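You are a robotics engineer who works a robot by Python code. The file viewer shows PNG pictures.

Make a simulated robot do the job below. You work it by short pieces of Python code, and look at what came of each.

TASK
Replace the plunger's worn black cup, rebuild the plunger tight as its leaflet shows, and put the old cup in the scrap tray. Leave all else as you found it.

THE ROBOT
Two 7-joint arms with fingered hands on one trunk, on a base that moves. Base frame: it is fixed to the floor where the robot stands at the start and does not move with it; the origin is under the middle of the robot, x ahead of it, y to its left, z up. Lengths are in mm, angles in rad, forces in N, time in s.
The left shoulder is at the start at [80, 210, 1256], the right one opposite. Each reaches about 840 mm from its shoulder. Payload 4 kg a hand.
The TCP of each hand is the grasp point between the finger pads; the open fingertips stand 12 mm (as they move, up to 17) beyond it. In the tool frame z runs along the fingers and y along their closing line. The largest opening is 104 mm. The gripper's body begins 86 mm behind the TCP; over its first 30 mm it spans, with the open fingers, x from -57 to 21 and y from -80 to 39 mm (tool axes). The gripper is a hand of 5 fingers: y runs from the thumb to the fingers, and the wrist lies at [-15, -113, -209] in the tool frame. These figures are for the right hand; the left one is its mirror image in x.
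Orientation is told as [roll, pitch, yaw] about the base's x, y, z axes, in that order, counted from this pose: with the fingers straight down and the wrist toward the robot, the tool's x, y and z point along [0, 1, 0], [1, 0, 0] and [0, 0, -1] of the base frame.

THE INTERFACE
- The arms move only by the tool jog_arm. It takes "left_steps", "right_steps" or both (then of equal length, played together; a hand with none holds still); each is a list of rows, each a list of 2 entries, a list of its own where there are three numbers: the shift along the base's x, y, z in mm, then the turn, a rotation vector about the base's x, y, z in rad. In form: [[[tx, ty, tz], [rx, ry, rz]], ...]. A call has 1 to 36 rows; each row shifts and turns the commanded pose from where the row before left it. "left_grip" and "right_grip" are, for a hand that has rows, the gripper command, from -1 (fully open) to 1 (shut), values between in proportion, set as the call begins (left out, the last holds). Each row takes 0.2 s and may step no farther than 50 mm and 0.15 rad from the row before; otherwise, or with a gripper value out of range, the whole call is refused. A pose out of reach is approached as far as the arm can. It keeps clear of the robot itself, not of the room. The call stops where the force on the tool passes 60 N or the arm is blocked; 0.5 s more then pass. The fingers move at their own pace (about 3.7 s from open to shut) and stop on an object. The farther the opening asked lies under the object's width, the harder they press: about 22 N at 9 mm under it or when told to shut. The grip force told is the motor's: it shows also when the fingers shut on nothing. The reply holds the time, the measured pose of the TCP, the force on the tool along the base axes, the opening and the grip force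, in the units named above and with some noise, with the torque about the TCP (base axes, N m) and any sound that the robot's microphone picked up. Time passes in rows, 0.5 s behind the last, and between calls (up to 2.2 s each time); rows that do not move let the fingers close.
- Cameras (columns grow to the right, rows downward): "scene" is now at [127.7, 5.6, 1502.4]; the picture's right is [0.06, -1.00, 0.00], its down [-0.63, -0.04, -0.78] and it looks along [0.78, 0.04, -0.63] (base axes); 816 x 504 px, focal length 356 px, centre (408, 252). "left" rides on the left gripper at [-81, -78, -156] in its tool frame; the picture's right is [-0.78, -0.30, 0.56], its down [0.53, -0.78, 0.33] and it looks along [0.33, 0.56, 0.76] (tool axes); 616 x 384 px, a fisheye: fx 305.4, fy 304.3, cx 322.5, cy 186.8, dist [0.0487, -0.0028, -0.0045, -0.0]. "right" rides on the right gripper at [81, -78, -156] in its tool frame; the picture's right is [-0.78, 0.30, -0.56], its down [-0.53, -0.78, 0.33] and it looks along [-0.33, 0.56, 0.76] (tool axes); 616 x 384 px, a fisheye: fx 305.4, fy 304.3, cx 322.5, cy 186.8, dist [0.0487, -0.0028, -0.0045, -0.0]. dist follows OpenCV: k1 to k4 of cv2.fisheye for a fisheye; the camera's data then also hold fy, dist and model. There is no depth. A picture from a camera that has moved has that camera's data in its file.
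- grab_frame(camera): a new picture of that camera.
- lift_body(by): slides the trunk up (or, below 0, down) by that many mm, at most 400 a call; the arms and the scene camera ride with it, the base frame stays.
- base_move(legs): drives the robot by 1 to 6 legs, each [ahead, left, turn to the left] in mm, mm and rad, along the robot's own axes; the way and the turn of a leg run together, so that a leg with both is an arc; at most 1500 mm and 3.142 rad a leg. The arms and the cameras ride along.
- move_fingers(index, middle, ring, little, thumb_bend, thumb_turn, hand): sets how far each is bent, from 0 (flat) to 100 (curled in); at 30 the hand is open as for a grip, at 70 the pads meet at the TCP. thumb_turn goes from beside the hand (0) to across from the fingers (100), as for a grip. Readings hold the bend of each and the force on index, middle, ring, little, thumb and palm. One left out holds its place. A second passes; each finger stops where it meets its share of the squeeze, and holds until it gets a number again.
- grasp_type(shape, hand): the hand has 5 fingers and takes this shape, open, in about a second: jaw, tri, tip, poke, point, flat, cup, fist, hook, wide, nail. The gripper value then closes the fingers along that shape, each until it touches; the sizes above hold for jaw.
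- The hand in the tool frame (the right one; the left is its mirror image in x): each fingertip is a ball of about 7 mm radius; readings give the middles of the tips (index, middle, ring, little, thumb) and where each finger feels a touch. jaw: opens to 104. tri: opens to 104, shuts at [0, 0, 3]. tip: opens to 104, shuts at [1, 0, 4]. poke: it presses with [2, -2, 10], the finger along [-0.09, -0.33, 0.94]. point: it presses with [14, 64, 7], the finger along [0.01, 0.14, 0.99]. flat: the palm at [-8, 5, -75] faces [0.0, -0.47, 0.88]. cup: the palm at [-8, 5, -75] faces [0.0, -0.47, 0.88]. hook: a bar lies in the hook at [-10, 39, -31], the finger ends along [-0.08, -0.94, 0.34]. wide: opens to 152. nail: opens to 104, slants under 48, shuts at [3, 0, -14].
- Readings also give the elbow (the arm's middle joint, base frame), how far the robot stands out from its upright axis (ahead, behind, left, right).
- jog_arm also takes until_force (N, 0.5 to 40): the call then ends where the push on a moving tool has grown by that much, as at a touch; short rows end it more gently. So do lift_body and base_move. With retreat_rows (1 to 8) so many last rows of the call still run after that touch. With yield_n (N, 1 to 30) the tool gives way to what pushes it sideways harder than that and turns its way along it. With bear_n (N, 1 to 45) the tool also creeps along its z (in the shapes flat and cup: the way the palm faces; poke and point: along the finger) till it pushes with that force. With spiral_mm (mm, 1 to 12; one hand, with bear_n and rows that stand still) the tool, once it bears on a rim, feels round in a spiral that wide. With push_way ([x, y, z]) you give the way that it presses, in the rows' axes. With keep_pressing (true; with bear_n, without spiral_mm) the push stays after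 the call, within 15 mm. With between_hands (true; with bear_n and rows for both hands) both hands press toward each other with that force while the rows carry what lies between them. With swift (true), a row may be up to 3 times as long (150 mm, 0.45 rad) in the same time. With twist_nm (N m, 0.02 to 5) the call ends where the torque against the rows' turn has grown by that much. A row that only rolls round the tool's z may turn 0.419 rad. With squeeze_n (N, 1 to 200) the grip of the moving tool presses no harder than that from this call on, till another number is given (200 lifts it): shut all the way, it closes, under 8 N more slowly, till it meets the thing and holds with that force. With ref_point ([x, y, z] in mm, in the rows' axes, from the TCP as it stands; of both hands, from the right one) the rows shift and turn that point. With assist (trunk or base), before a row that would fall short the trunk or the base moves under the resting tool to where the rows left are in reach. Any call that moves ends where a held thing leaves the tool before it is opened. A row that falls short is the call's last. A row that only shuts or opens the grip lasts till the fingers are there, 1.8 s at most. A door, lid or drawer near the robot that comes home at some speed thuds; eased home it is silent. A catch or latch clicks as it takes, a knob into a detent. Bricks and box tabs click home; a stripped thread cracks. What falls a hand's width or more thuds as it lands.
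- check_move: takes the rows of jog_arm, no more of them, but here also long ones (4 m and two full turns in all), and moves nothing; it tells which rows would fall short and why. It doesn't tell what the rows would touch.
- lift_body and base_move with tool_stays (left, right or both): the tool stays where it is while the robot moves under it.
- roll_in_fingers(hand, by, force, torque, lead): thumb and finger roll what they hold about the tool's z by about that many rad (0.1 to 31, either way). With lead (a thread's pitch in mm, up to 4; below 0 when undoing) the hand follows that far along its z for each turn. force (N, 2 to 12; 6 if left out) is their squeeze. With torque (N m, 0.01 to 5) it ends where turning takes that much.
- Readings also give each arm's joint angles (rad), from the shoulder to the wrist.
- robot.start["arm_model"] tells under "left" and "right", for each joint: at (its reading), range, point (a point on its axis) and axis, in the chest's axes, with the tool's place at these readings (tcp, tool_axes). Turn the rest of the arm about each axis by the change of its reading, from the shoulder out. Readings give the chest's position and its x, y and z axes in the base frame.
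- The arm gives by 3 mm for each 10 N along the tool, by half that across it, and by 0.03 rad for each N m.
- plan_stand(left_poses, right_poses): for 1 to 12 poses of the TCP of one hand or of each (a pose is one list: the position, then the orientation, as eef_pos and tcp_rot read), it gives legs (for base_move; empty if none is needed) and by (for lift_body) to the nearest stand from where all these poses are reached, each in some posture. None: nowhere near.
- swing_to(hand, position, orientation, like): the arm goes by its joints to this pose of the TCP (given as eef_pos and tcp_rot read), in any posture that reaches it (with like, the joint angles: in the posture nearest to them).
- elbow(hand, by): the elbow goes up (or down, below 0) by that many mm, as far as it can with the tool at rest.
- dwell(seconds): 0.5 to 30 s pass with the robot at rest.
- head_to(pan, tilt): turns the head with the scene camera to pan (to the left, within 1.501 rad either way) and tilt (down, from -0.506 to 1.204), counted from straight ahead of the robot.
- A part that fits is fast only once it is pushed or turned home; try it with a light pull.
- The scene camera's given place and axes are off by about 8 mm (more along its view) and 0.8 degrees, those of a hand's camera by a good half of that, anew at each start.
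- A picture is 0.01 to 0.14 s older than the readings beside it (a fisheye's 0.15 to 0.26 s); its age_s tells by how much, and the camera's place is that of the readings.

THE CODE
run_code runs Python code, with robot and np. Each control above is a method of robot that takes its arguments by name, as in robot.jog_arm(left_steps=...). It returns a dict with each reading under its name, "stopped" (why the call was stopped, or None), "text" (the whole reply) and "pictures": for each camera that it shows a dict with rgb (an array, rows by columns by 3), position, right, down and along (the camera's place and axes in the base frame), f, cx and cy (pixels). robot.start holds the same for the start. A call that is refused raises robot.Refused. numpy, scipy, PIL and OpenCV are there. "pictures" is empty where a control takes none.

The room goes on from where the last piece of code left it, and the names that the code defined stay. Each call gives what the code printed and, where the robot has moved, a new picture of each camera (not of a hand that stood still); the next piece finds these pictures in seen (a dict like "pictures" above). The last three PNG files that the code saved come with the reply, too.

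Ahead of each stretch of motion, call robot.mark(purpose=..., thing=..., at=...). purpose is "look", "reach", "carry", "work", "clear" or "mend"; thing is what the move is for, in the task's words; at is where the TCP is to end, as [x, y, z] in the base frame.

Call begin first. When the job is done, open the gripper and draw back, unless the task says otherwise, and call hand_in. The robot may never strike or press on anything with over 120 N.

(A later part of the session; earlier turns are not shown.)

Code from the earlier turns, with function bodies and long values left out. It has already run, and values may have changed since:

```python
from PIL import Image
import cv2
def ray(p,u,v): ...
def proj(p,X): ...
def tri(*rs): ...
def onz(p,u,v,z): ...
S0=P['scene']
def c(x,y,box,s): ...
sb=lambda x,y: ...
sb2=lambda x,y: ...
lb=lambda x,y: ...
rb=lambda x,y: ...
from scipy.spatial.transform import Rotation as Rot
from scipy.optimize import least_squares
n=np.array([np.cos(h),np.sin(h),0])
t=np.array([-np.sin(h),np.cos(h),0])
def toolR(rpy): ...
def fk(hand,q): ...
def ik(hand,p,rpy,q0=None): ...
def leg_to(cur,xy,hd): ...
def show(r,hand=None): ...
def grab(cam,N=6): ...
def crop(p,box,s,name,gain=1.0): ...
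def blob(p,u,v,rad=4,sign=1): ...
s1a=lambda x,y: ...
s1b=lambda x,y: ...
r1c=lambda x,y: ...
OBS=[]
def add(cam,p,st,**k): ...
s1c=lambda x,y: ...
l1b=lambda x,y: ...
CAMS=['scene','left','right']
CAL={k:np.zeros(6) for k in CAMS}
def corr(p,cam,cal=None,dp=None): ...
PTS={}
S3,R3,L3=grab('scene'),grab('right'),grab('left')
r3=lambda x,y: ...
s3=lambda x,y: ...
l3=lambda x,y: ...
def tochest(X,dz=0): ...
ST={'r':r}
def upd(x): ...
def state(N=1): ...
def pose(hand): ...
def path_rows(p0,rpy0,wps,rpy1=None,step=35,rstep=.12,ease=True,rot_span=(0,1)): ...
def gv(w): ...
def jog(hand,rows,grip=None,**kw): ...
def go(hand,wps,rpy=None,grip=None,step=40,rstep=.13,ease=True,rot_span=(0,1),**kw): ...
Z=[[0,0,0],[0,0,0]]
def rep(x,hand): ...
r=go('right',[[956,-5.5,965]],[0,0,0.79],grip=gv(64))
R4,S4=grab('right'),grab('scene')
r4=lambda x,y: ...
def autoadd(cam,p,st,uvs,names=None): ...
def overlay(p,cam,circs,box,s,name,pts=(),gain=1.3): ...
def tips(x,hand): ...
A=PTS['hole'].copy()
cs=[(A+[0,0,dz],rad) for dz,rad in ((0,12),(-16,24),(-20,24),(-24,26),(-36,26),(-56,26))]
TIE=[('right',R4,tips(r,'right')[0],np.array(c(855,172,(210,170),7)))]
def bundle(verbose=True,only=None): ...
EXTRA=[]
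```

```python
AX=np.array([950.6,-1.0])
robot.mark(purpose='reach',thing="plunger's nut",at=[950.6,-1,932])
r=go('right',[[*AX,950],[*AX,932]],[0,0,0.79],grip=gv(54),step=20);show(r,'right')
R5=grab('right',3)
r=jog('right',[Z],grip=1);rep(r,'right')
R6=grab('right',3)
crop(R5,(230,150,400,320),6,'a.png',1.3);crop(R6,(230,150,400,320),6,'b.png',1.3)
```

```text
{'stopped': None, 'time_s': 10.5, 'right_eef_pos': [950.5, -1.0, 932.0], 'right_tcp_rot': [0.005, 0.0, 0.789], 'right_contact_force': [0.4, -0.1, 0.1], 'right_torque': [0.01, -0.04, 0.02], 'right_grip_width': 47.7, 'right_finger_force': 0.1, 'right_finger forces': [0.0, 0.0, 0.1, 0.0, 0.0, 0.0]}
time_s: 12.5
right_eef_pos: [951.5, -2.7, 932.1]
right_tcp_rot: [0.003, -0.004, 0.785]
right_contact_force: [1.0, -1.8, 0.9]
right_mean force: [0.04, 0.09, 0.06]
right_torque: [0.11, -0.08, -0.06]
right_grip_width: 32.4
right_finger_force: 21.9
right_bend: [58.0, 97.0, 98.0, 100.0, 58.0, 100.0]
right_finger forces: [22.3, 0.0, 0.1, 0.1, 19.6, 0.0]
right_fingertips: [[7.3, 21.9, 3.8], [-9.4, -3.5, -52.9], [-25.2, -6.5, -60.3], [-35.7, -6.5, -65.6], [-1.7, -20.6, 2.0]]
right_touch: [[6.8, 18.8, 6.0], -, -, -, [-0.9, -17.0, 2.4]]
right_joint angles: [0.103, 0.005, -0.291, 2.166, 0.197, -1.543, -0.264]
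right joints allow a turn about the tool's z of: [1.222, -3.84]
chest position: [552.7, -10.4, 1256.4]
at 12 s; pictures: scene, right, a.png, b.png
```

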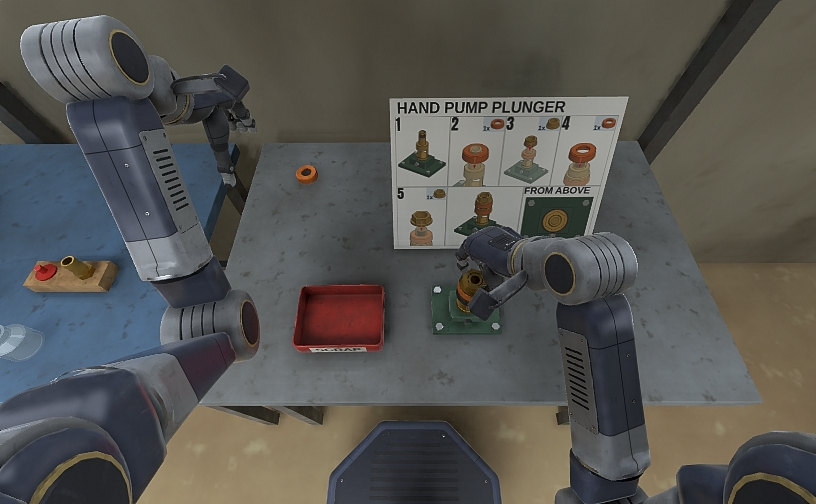

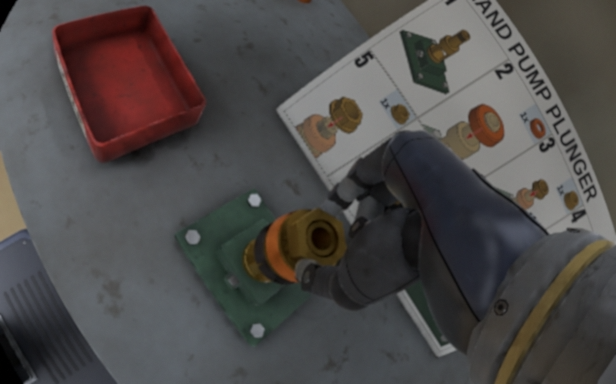

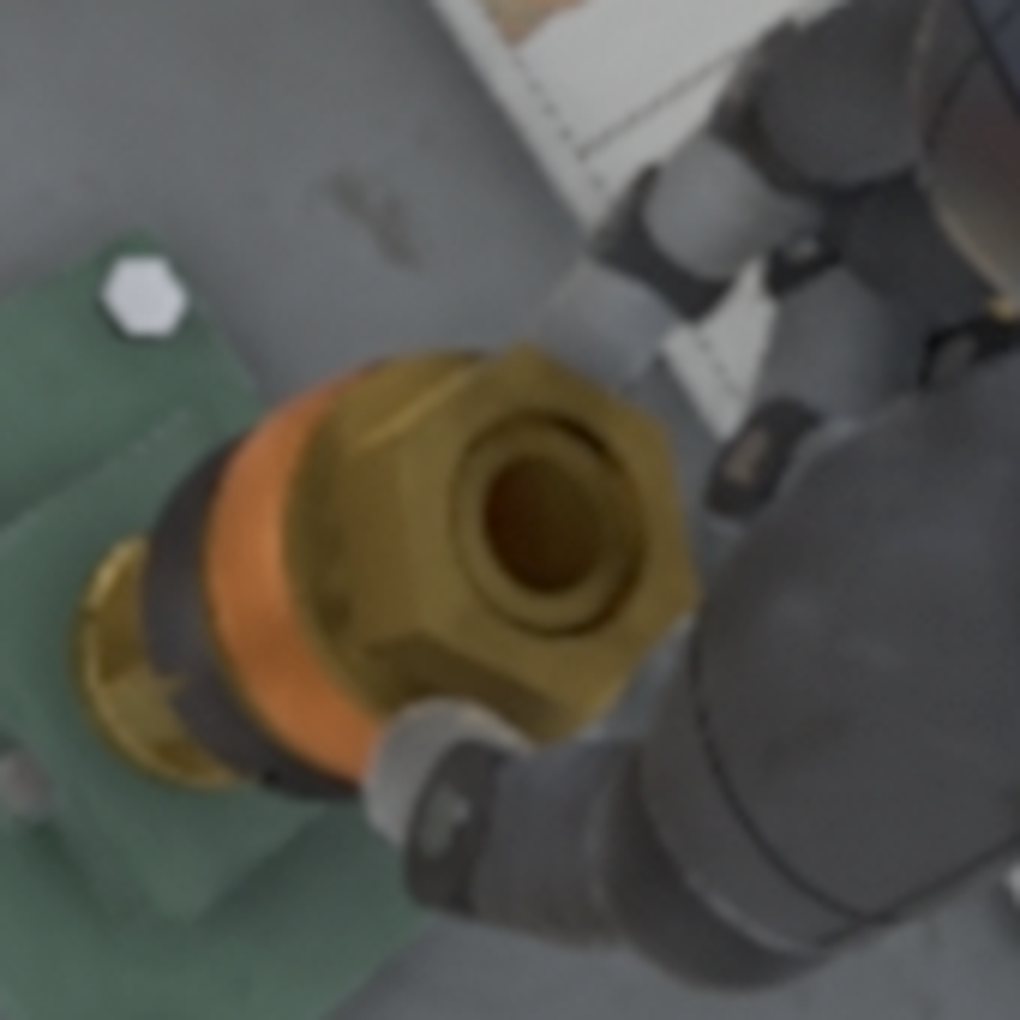

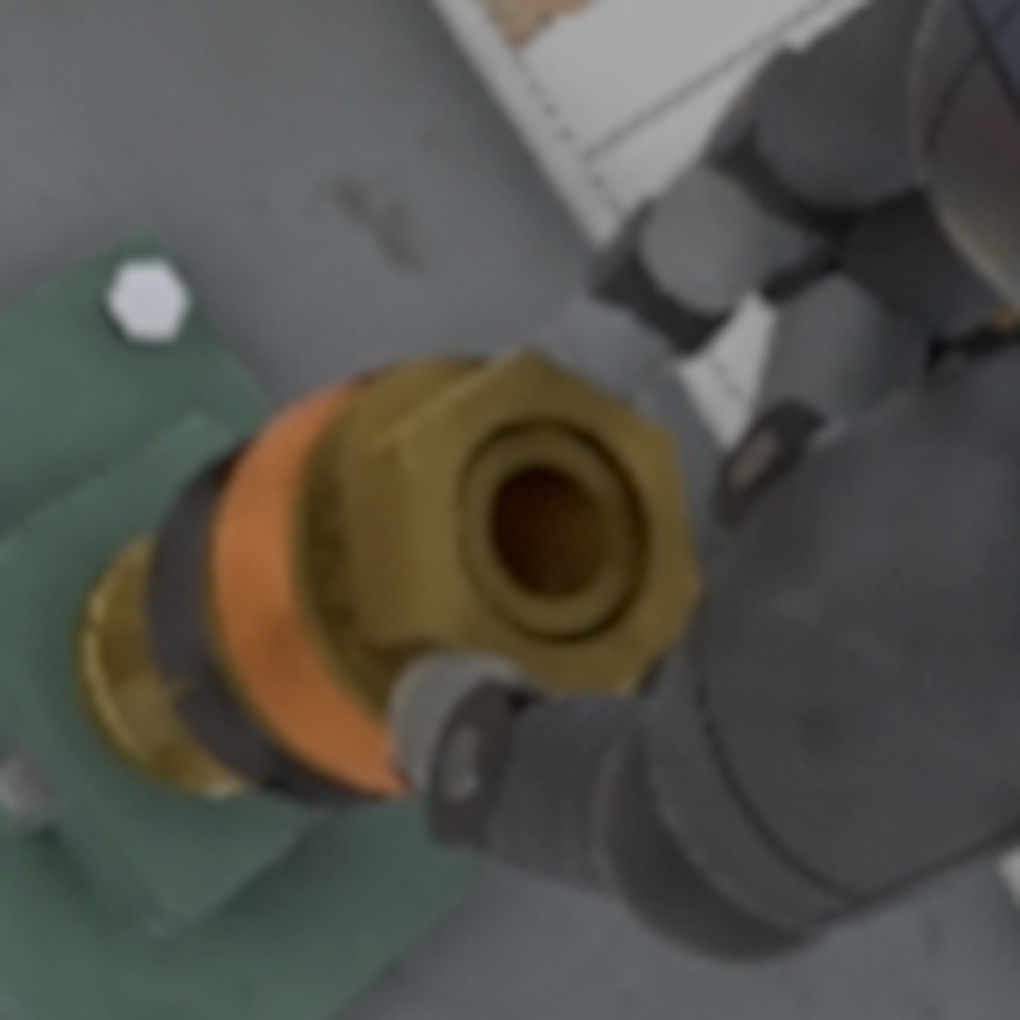

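```python
robot.mark(purpose='work',thing="plunger's nut",at=[951,-2,932])
r=jog('right',[[[0,0,0.03],[0,0,0.07]]]*5,twist_nm=1.5);rep(r,'right')
R7=grab('right',3);crop(R7,(230,150,400,320),6,'a.png',1.3)
```

```text
time_s: 14.0
right_eef_pos: [953.8, -2.7, 933.1]
right_tcp_rot: [-0.001, -0.004, 1.131]
right_contact_force: [5.6, -2.0, -0.6]
right_torque: [0.04, -0.07, -0.09]
right_grip_width: 28.3
right_finger_force: 21.7
right_bend: [58.0, 100.0, 100.0, 100.0, 58.0, 96.0]
right_finger forces: [25.0, 0.0, 0.0, 0.0, 19.2, 0.0]
right_fingertips: [[-1.5, 21.9, 3.7], [-8.2, -1.8, -58.6], [-25.0, -4.1, -65.7], [-36.4, -5.5, -69.3], [8.3, -21.8, 2.2]]
right_touch: [[1.1, 18.6, 5.5], -, -, -, [8.2, -17.1, 2.9]]
right_joint angles: [0.166, 0.096, -0.234, 2.08, 0.466, -1.663, -0.62]
right joints allow a turn about the tool's z of: [1.571, -3.491]
chest position: [555.0, -11.2, 1256.3]
at 14 s; pictures: scene, right, a.png
```

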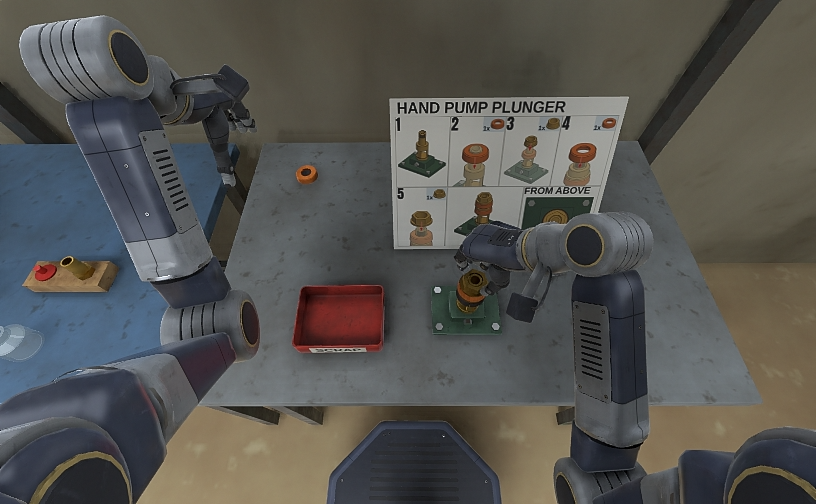

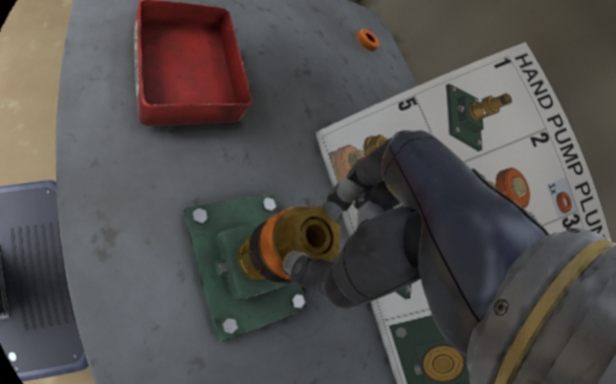

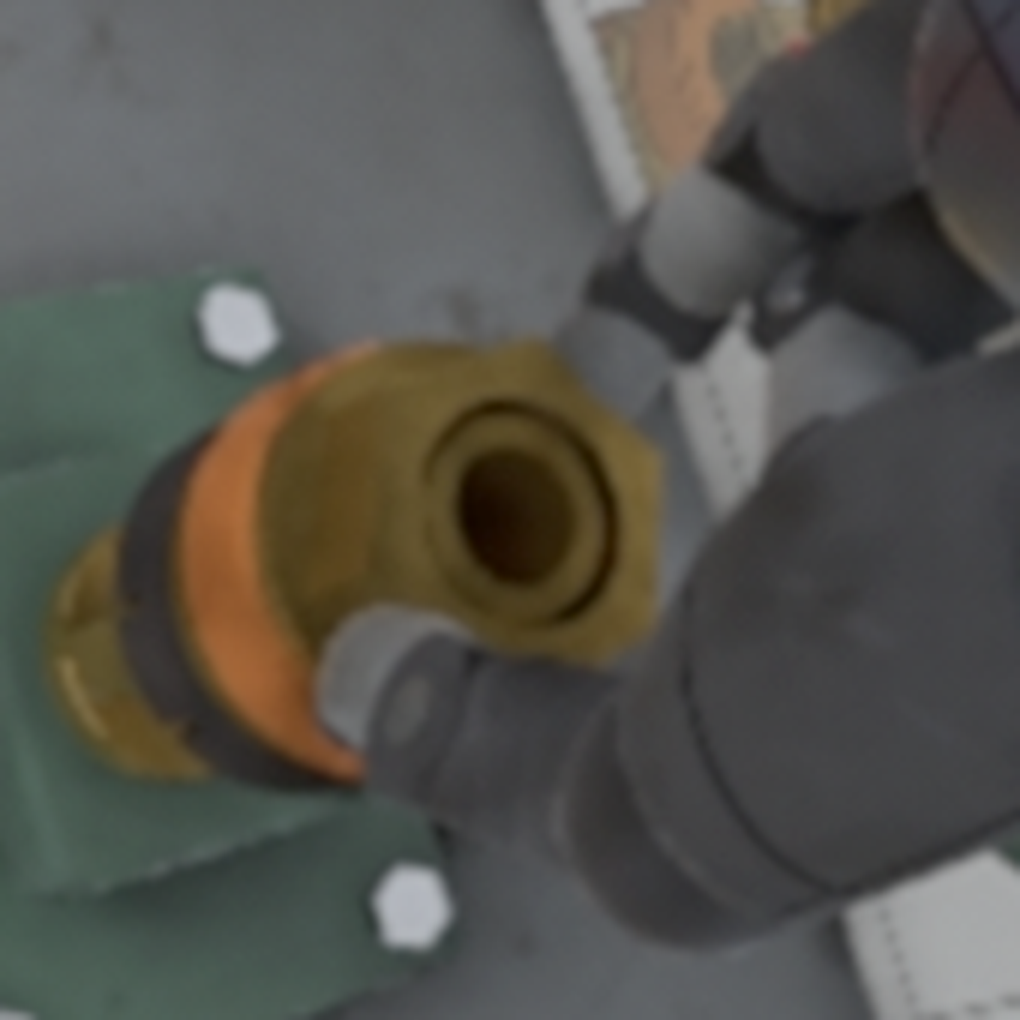

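```python
def rect(p,cam,C,half=35,res=8,gain=1.5):
    g=np.arange(-half,half,1/res)+.5/res;yy,xx=np.meshgrid(-g,-g)  # up=+x, left=+y
    X=np.stack([C[0]+xx.ravel(),C[1]+yy.ravel(),np.full(xx.size,C[2])],1)
    uv=proj(corr(p,cam),X).astype(np.float32).reshape(len(g),len(g),2)
    im=cv2.remap(p['rgb'],uv[...,0],uv[...,1],cv2.INTER_CUBIC)
    im=(255*(im/255.)**(1/gain)).astype(np.uint8);m=len(g)//2
    cv2.drawMarker(im,(m,m),(0,255,0),cv2.MARKER_CROSS,14,1)
    return im
rc=lambda x,y:c(x,y,(230,150),6)
autoadd('right',R5,5,[rc(544,523),rc(144,296),blob(R5,192,236,10),blob(R5,257,329,10)])
autoadd('right',R7,7,[rc(516,515),rc(238,323),rc(413,907),blob(R7,200,215,10),blob(R7,230,326,10),(316,132),(369.5,38.5)],['hole','FL','FR','BL','BR','lBL','cup'])
bundle()
Image.fromarray(np.hstack([rect(p,'right',[*AX,932]) for p in (R5,R7)])).save('a.png')
```

```text
hole [ 1.4 -0.4]; BL [0.5 0.1]; FL [0.6 0.4]; FR [0.9 0.7]; 
hole [0.4 0.8]; BL [0.1 0.3]; BR [0.3 0.8]; FL [-0.1  0.7]; FR [0.2 1.2]; lBL [1.5 0. ]; cup [-1.6  2.8]; 
scene [-6.4 -2.9 16.1] [-0.0009 -0.0091 -0.0015]
left [-1.4  3.3 -5.4] [-0.0057  0.0005  0.0025]
right [ 1.8  0.3 -9.5] [-0.0031  0.0014  0.0089]
zt 798.5 2.0 rms [('s', 0.32), ('l', 0.42), ('r', 0.27), ('s', 0.21), ('r', 0.51), ('l', 0.26), ('r', 0.25), ('s', 0.34), ('l', 0.18), ('r', 0.34), ('r', 0.18), ('r', 0.47)]
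FL [899.4  39.1 812.5] sd [0.8 0.8 1.7]
cup [1197.7  449.2  810.9] sd [1.8 1.5 2.4]
h1 [972.5   4.2 932.2] sd [0.8 0.8 1.7]
h4 [930.7  -7.2 932.2] sd [0.8 0.7 1.7]
hole [951.2  -1.3 931. ] sd [0.8 0.7 1.7]
at 14 s; pictures: a.png
```

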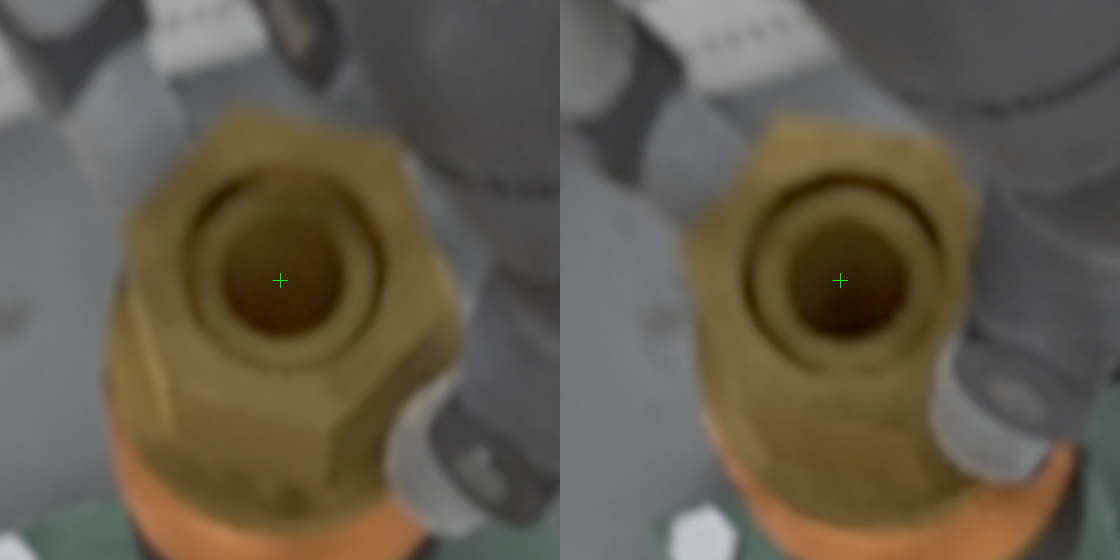

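```python
AX=np.array([951.3,-1.4])
r=go('right',[[*AX,932.5]],[0,0,1.2]);show(r,'right')
r=upd(robot.roll_in_fingers(hand='right',by=-3.14,force=10,lead=-3));rep(r,'right')
R8=grab('right',3);crop(R8,(230,150,400,320),6,'a.png',1.3)
Image.fromarray(np.hstack([rect(p,'right',[*AX,932]) for p in (R7,R8)])).save('b.png')
```

```text
{'stopped': None, 'time_s': 14.7, 'right_eef_pos': [951.1, -2.0, 932.8], 'right_tcp_rot': [0.001, 0.0, 1.203], 'right_contact_force': [7.1, -1.2, 0.9], 'right_torque': [0.05, -0.06, -0.1], 'right_grip_width': 27.1, 'right_finger_force': 20.8, 'right_finger forces': [28.4, 0.1, 0.1, 0.1, 19.8, 0.0]}
time_s: 35.1
right_eef_pos: [949.1, 0.7, 934.7]
right_tcp_rot: [0.008, 0.0, 1.208]
right_contact_force: [-0.2, -0.5, 0.8]
right_mean force: [-0.26, 0.14, 0.21]
right_torque: [0.0, 0.02, -0.01]
right_grip_width: 41.3
right_finger_force: 0.1
right_bend: [53.0, 93.0, 97.0, 96.0, 54.0, 100.0]
right_finger forces: [0.0, 0.0, 0.1, 0.1, 0.0, 0.1]
right_fingertips: [[0.6, 29.6, 4.2], [-9.2, -4.3, -47.0], [-24.9, -6.5, -57.2], [-37.0, -8.2, -62.0], [0.0, -30.1, 3.3]]
right_joint angles: [1.143, 0.878, -1.679, 2.056, 0.948, -1.152, -0.065]
chest position: [554.0, -11.0, 1255.3]
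fingers rolled: -3.142
strokes: 3
at 35 s; pictures: scene, right, a.png, b.png
```

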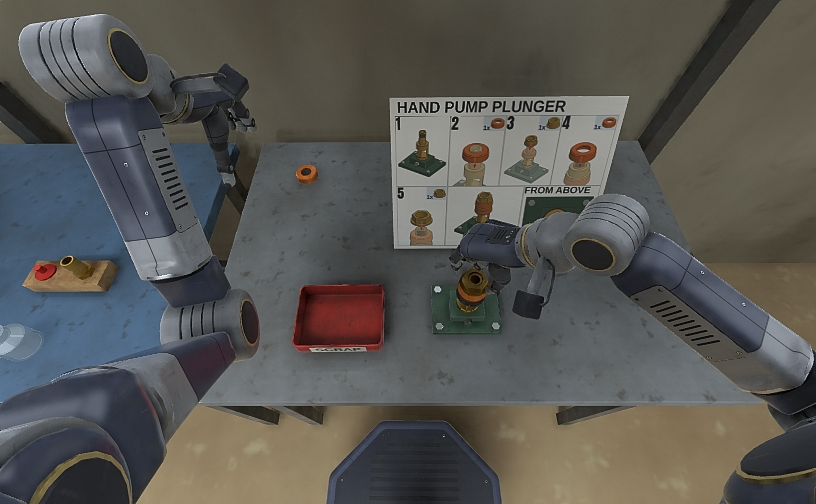

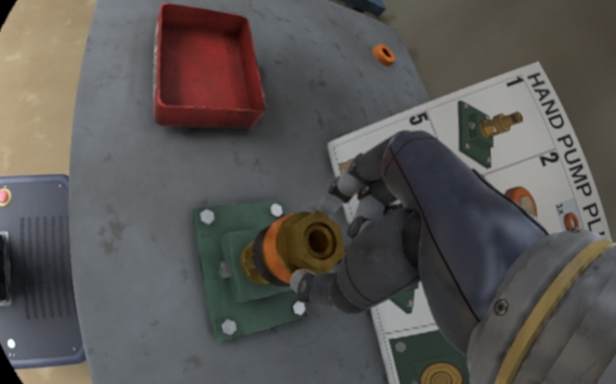

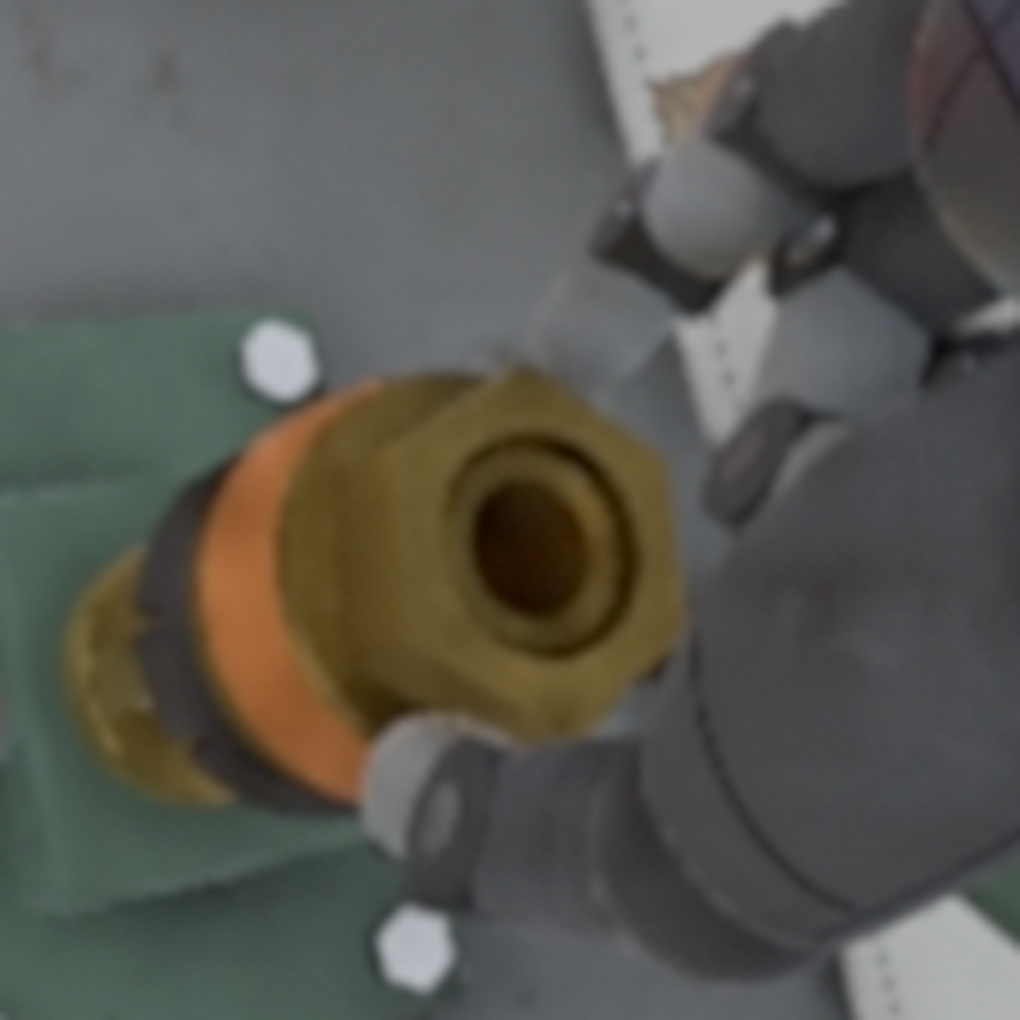

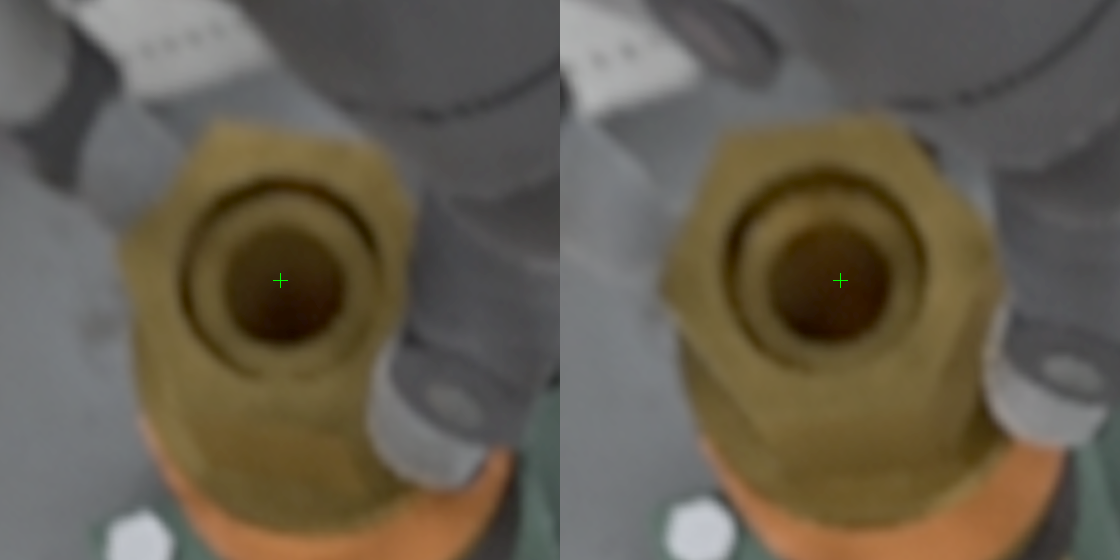

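```python
import time
t0=time.time()
r=upd(robot.roll_in_fingers(hand='right',by=-9.42,force=10,lead=-3));rep(r,'right');print(time.time()-t0)
R9=grab('right',3);crop(R9,(230,150,400,320),6,'a.png',1.3)
Image.fromarray(np.hstack([rect(p,'right',[*AX,932]) for p in (R8,R9)])).save('b.png')
```

```text
time_s: 79.7
right_eef_pos: [951.1, -0.6, 938.5]
right_tcp_rot: [0.002, -0.008, 1.202]
right_contact_force: [0.8, -0.9, 1.1]
right_mean force: [-0.14, 0.15, 0.2]
right_torque: [0.0, 0.02, 0.0]
right_grip_width: 39.6
right_finger_force: 0.0
right_bend: [54.0, 94.0, 97.0, 97.0, 55.0, 100.0]
right_finger forces: [0.0, 0.1, 0.0, 0.1, 0.0, 0.0]
right_fingertips: [[0.4, 26.5, 4.7], [-9.2, -4.3, -47.0], [-24.9, -6.5, -57.2], [-35.9, -8.2, -63.1], [1.2, -27.9, 3.1]]
right_joint angles: [1.162, 0.771, -1.616, 2.072, 0.906, -1.243, -0.127]
chest position: [553.9, -11.0, 1255.0]
fingers rolled: -9.425
strokes: 5

46.876362323760986
at 80 s; pictures: scene, right, a.png, b.png
```

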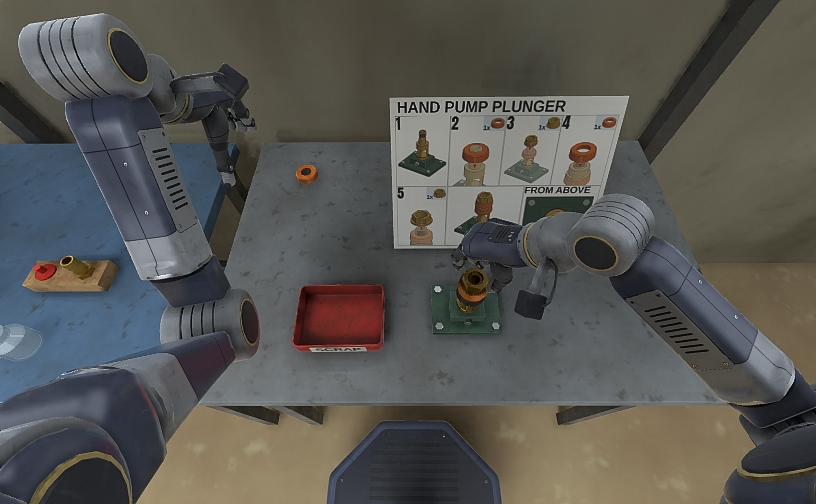

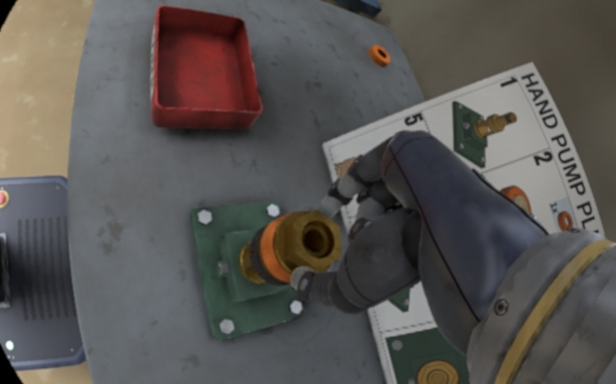

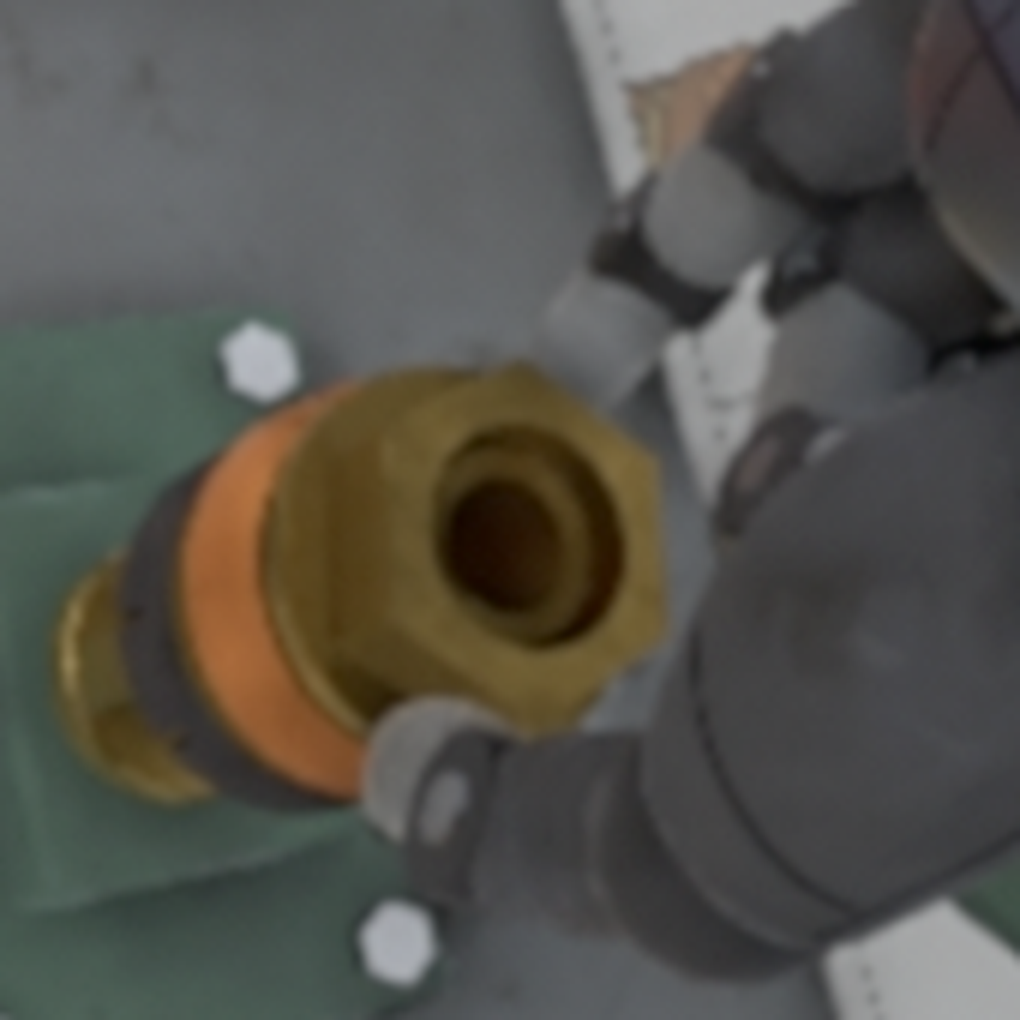

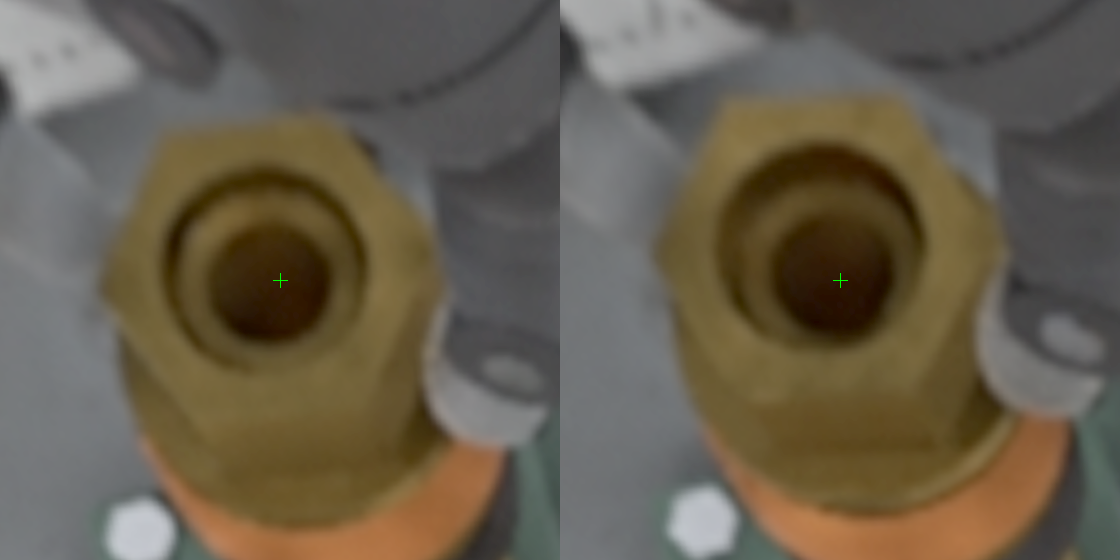

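```python
r=upd(robot.roll_in_fingers(hand='right',by=-15,force=10,lead=-2.7));rep(r,'right')
R10=grab('right',3);crop(R10,(230,150,400,320),6,'a.png',1.3)
Image.fromarray(np.hstack([rect(p,'right',[*AX,932]) for p in (R9,R10)])).save('b.png')
```

```text
time_s: 138.0
right_eef_pos: [949.3, 0.2, 950.1]
right_tcp_rot: [-0.013, -0.017, -2.633]
right_contact_force: [0.3, -0.7, -0.8]
right_torque: [-0.01, -0.03, 0.05]
right_grip_width: 29.5
right_finger_force: 10.0
right_bend: [58.0, 100.0, 100.0, 100.0, 58.0, 100.0]
right_finger forces: [9.6, 0.0, 0.1, 0.0, 9.6, 0.0]
right_fingertips: [[0.3, 20.8, 3.3], [-8.9, -1.3, -59.1], [-24.6, -5.1, -64.5], [-37.5, -5.0, -69.7], [-0.9, -23.5, 2.6]]
right_touch: [[-0.5, 17.5, 3.5], -, -, -, [-0.6, -19.5, 2.1]]
right_joint angles: [0.321, 1.295, -1.576, 1.304, 1.789, -1.957, -2.311]
chest position: [553.2, -9.5, 1257.3]
fingers rolled: -14.992
strokes: 6
stopped: it has come off its thread and is still held
at 138 s; pictures: scene, right, a.png, b.png
```

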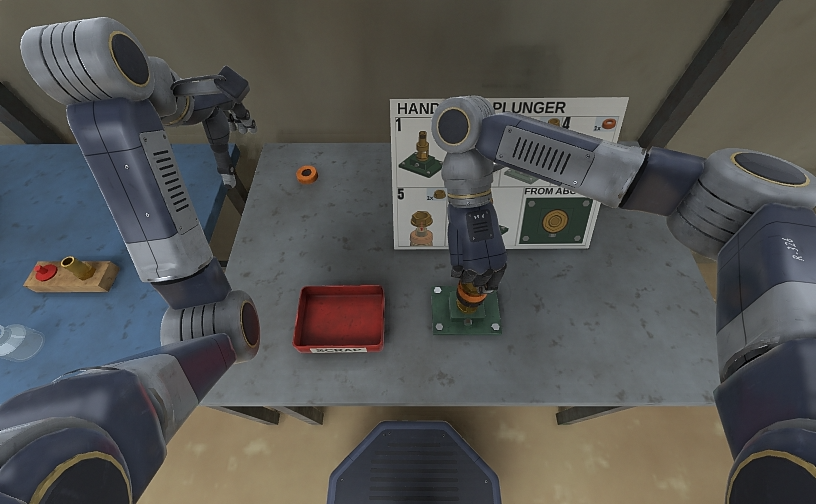

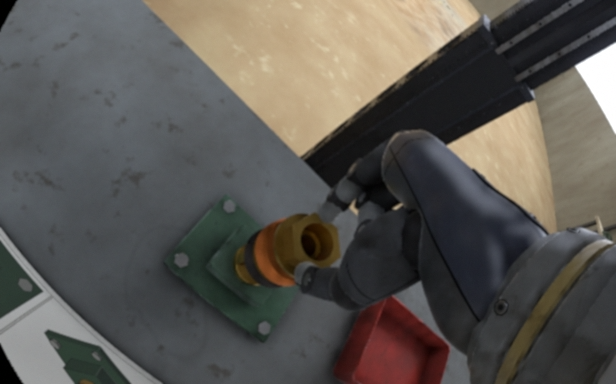

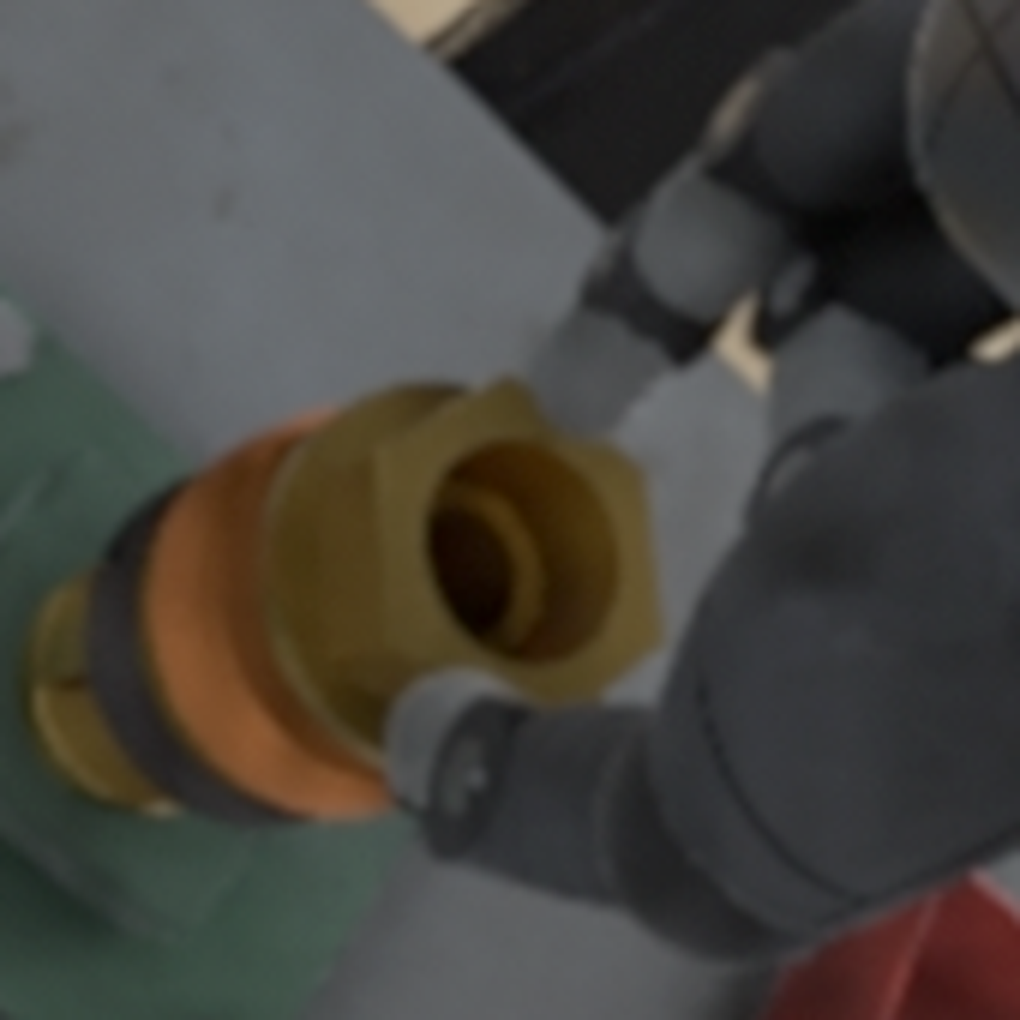

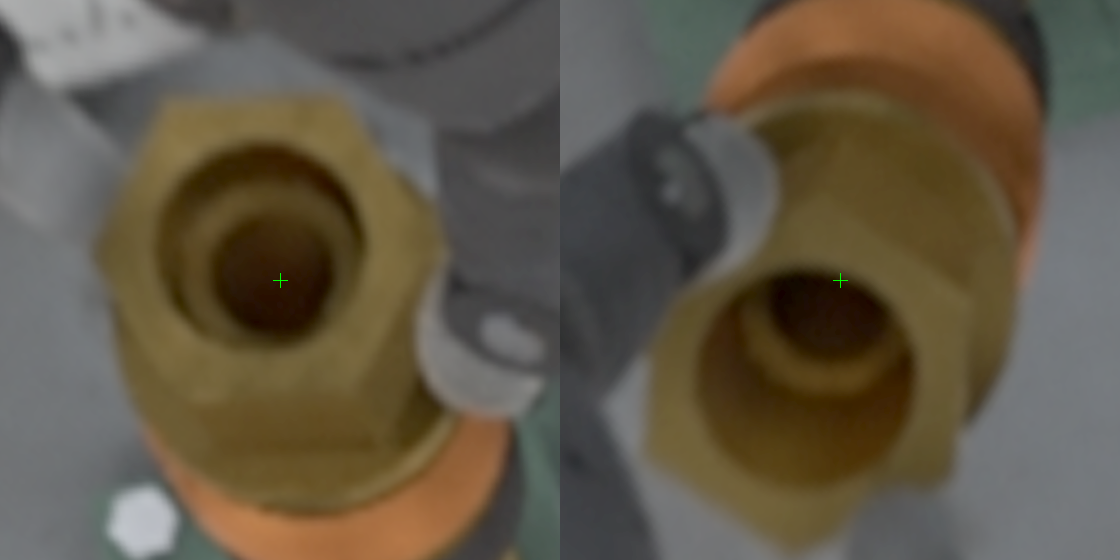

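```python
autoadd('right',R10,10,[blob(R10,229,205,9),blob(R10,181,260,10),blob(R10,264,328,10)],['FL','FR','BL','BR'])
autoadd('right',R9,9,[rc(260,362),rc(399,942),blob(R9,204,216,10),blob(R9,226,326,10)],['FL','FR','BL','BR'])
bundle()
print(np.mean([PTS[k] for k in ('FL','FR','BL','BR')],0))
def NT(a,b,z): return n*a+t*b+np.array([0,0,z])
PK={'nut':NT(880,-560,0)[:2],'cup':NT(880,-480,0)[:2],'spacer':NT(880,-400,0)[:2]}
print(PK)
p0,r0=pose('right')
def rows_from(p0,r0,poses):
    out=[];p=np.array(p0,float);R=Rot.from_euler('xyz',r0)
    for X,rpy in poses:
        R2=Rot.from_euler('xyz',rpy);out.append([(np.array(X)-p).tolist(),(R2*R.inv()).as_rotvec().tolist()]);p=np.array(X,float);R=R2
    return out
ps=[(p0+[0,0,dz],r0) for dz in (3,8,16,28)]
N=22;y0=r0[2]+2*np.pi
for i in range(1,N+1):
    u=i/N;s=u*u*(3-2*u)
    xy=p0[:2]+(PK['nut']-p0[:2])*s;z=np.interp(u,[0,.15,.35,.6,.85,1],[p0[2]+28,p0[2]+40,p0[2]+35,930,862,838])
    ps.append(([*xy,z],[r0[0]*(1-u),r0[1]*(1-u),y0+(0.79-y0)*u]))
rows=rows_from(p0,r0,ps)
print(robot.check_move(right_steps=rows)['text'])
```

```text
FR [ 3.3 -0.4]; BR [3.2 0.1]; BL [3.1 0.1]; 
BL [ 1.3 -0.7]; BR [ 1.7 -0.7]; FL [ 1.5 -0.7]; FR [ 1.7 -0.5]; 
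scene [-7.3 -2.5 15.6] [-0.0003 -0.0089 -0.0013]
left [-2.1  3.8 -6.3] [-0.0056  0.0002  0.0028]
right [  1.2  -0.5 -10.6] [-0.0036  0.0013  0.0095]
zt 799.7 1.9 rms [('s', 0.31), ('l', 0.4), ('r', 0.27), ('s', 0.21), ('r', 0.5), ('l', 0.26), ('r', 0.26), ('s', 0.34), ('l', 0.18), ('r', 0.34), ('r', 0.16), ('r', 0.47), ('r', 0.24), ('r', 0.16)]
FL [898.4  39.8 813.9] sd [0.4 0.4 1.7]
cup [1196.7  449.4  812.2] sd [1.7 1.4 2.4]
h1 [971.5   4.9 933.1] sd [0.5 0.4 1.7]
h4 [929.7  -6.5 933.1] sd [0.5 0.4 1.7]
hole [950.3  -0.6 932. ] sd [0.5 0.4 1.6]
[949.80129647  -1.04795501 814.02218877]
{'nut': array([ 998.69996235, -300.99565644]), 'cup': array([ 977.05321226, -223.97995538]), 'spacer': array([ 955.40646217, -146.96425431])}
every row is in reach
right fingertips at the last pose, as now bent (base frame): [[1014.0, -287.0, 834.0], [1004.0, -310.0, 897.0], [1013.0, -323.0, 903.0], [1022.0, -331.0, 908.0], [983.0, -320.0, 835.0]]
at 138 s; pictures: scene
```

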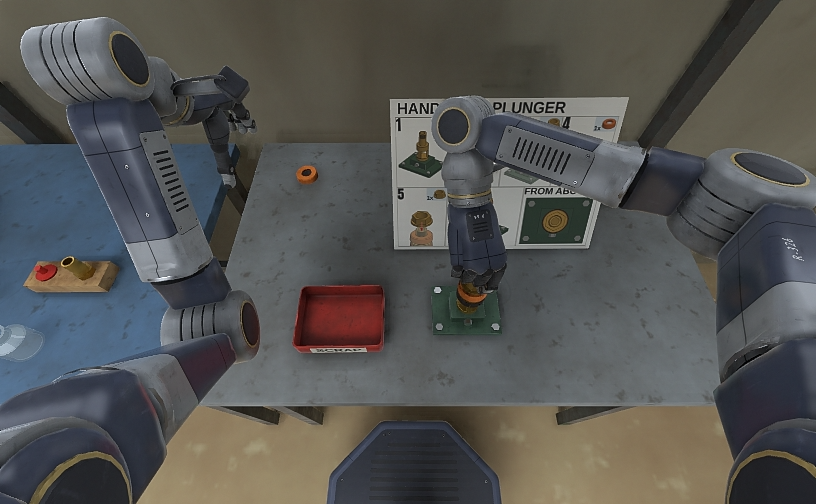

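```python
AX=np.array([950.3,-0.8])
robot.mark(purpose='carry',thing="plunger's nut",at=[*PK['nut'].round(),818])
r=jog('right',rows);rep(r,'right')
R11,S11=grab('right',3),grab('scene');crop(R11,(230,150,400,320),6,'a.png',1.3);crop(S11,(425,255,515,345),10,'b.png',1.3)
```

```text
time_s: 141.1
right_eef_pos: [969.3, -122.8, 968.1]
right_tcp_rot: [-0.009, -0.013, 2.408]
right_contact_force: [0.0, -0.5, 0.7]
right_torque: [-0.02, 0.0, -0.03]
right_grip_width: 4.8
right_finger_force: 0.0
right_bend: [67.0, 93.0, 95.0, 96.0, 68.0, 100.0]
right_finger forces: [0.0, 0.0, 0.0, 0.0, 0.0, 0.0]
right_fingertips: [[1.1, 10.2, 4.4], [-8.6, -4.0, -46.8], [-25.7, -6.8, -54.7], [-36.2, -8.0, -62.3], [0.3, -11.1, 3.0]]
right_joint angles: [1.093, 1.4, -1.702, 1.614, 2.054, -1.478, -1.667]
right joints allow a turn about the tool's z of: [3.84, -1.92]
chest position: [553.3, -12.1, 1257.0]
heard: thud
stopped in row 14 (right hand): the held thing left the tool; the commanded pose is now the measured one
at 142 s; pictures: scene, right, a.png, b.png
```

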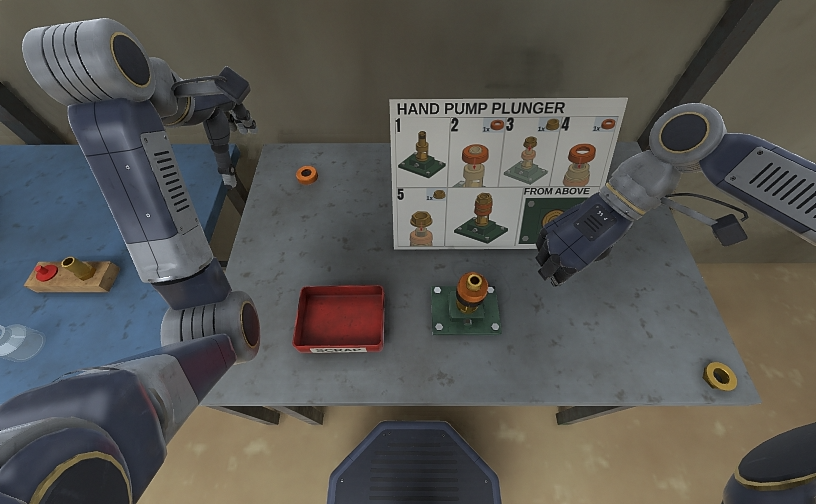

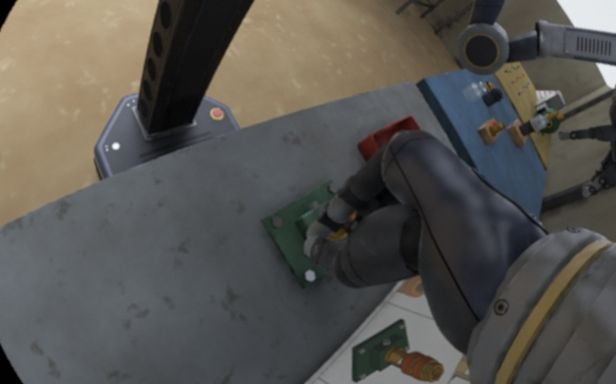

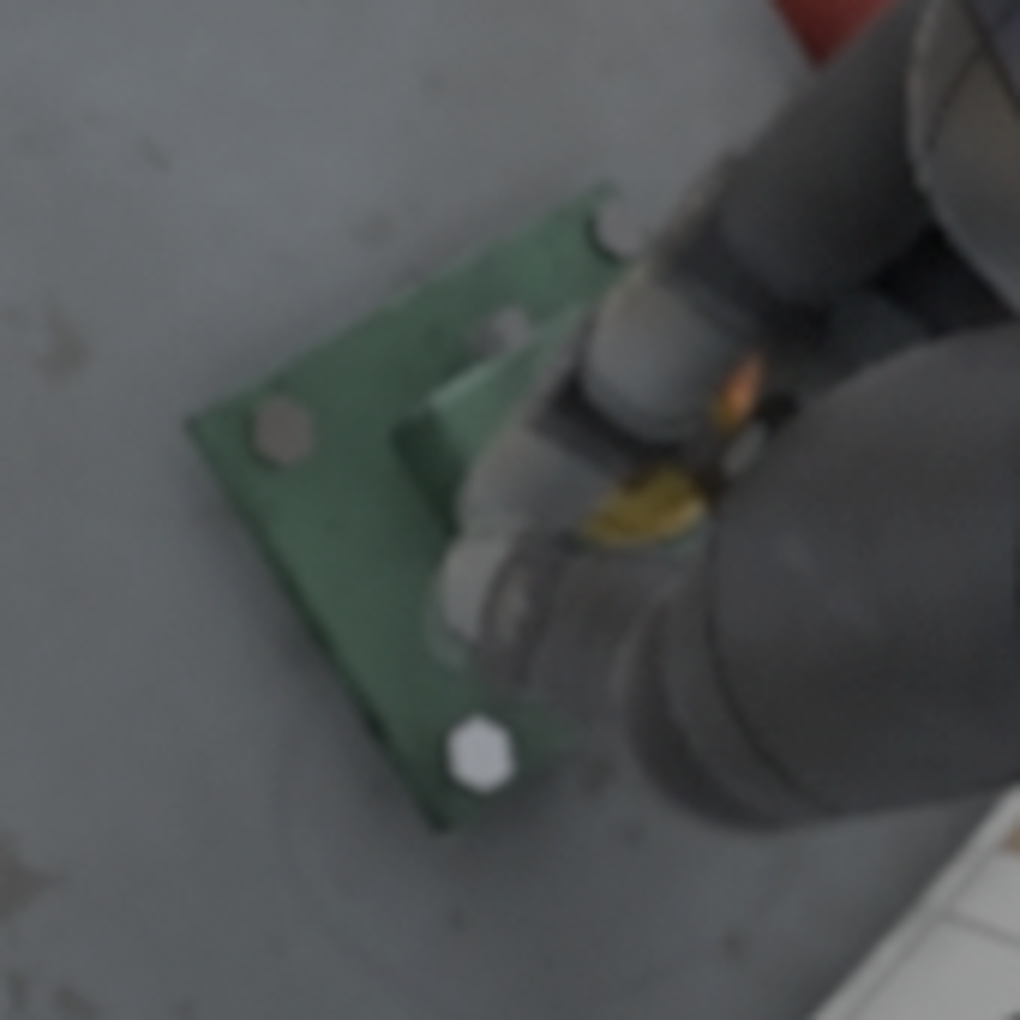

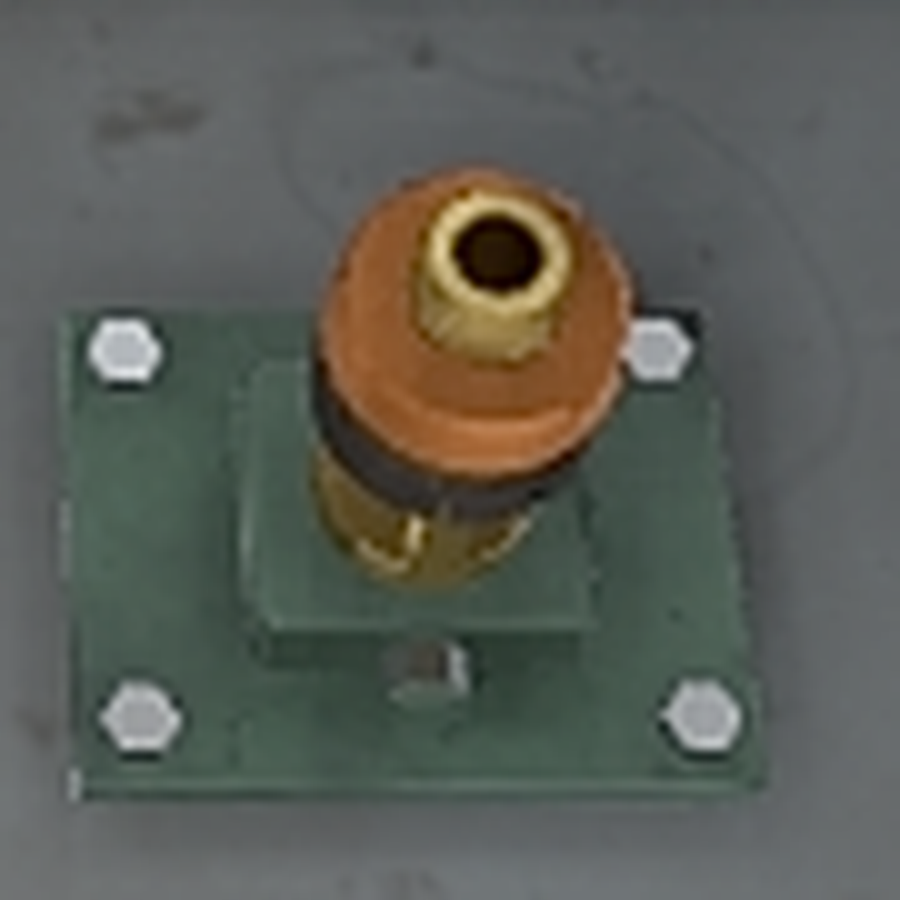

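```python
S12=grab('scene')
crop(S11,(685,345,765,410),8,'a.png',1.3);crop(S12,(685,345,765,410),14,'b.png',1.3)
print(robot.grab_frame(camera='scene')['text'][:200])
```

```text
taken
at 142 s; pictures: a.png, b.png
```

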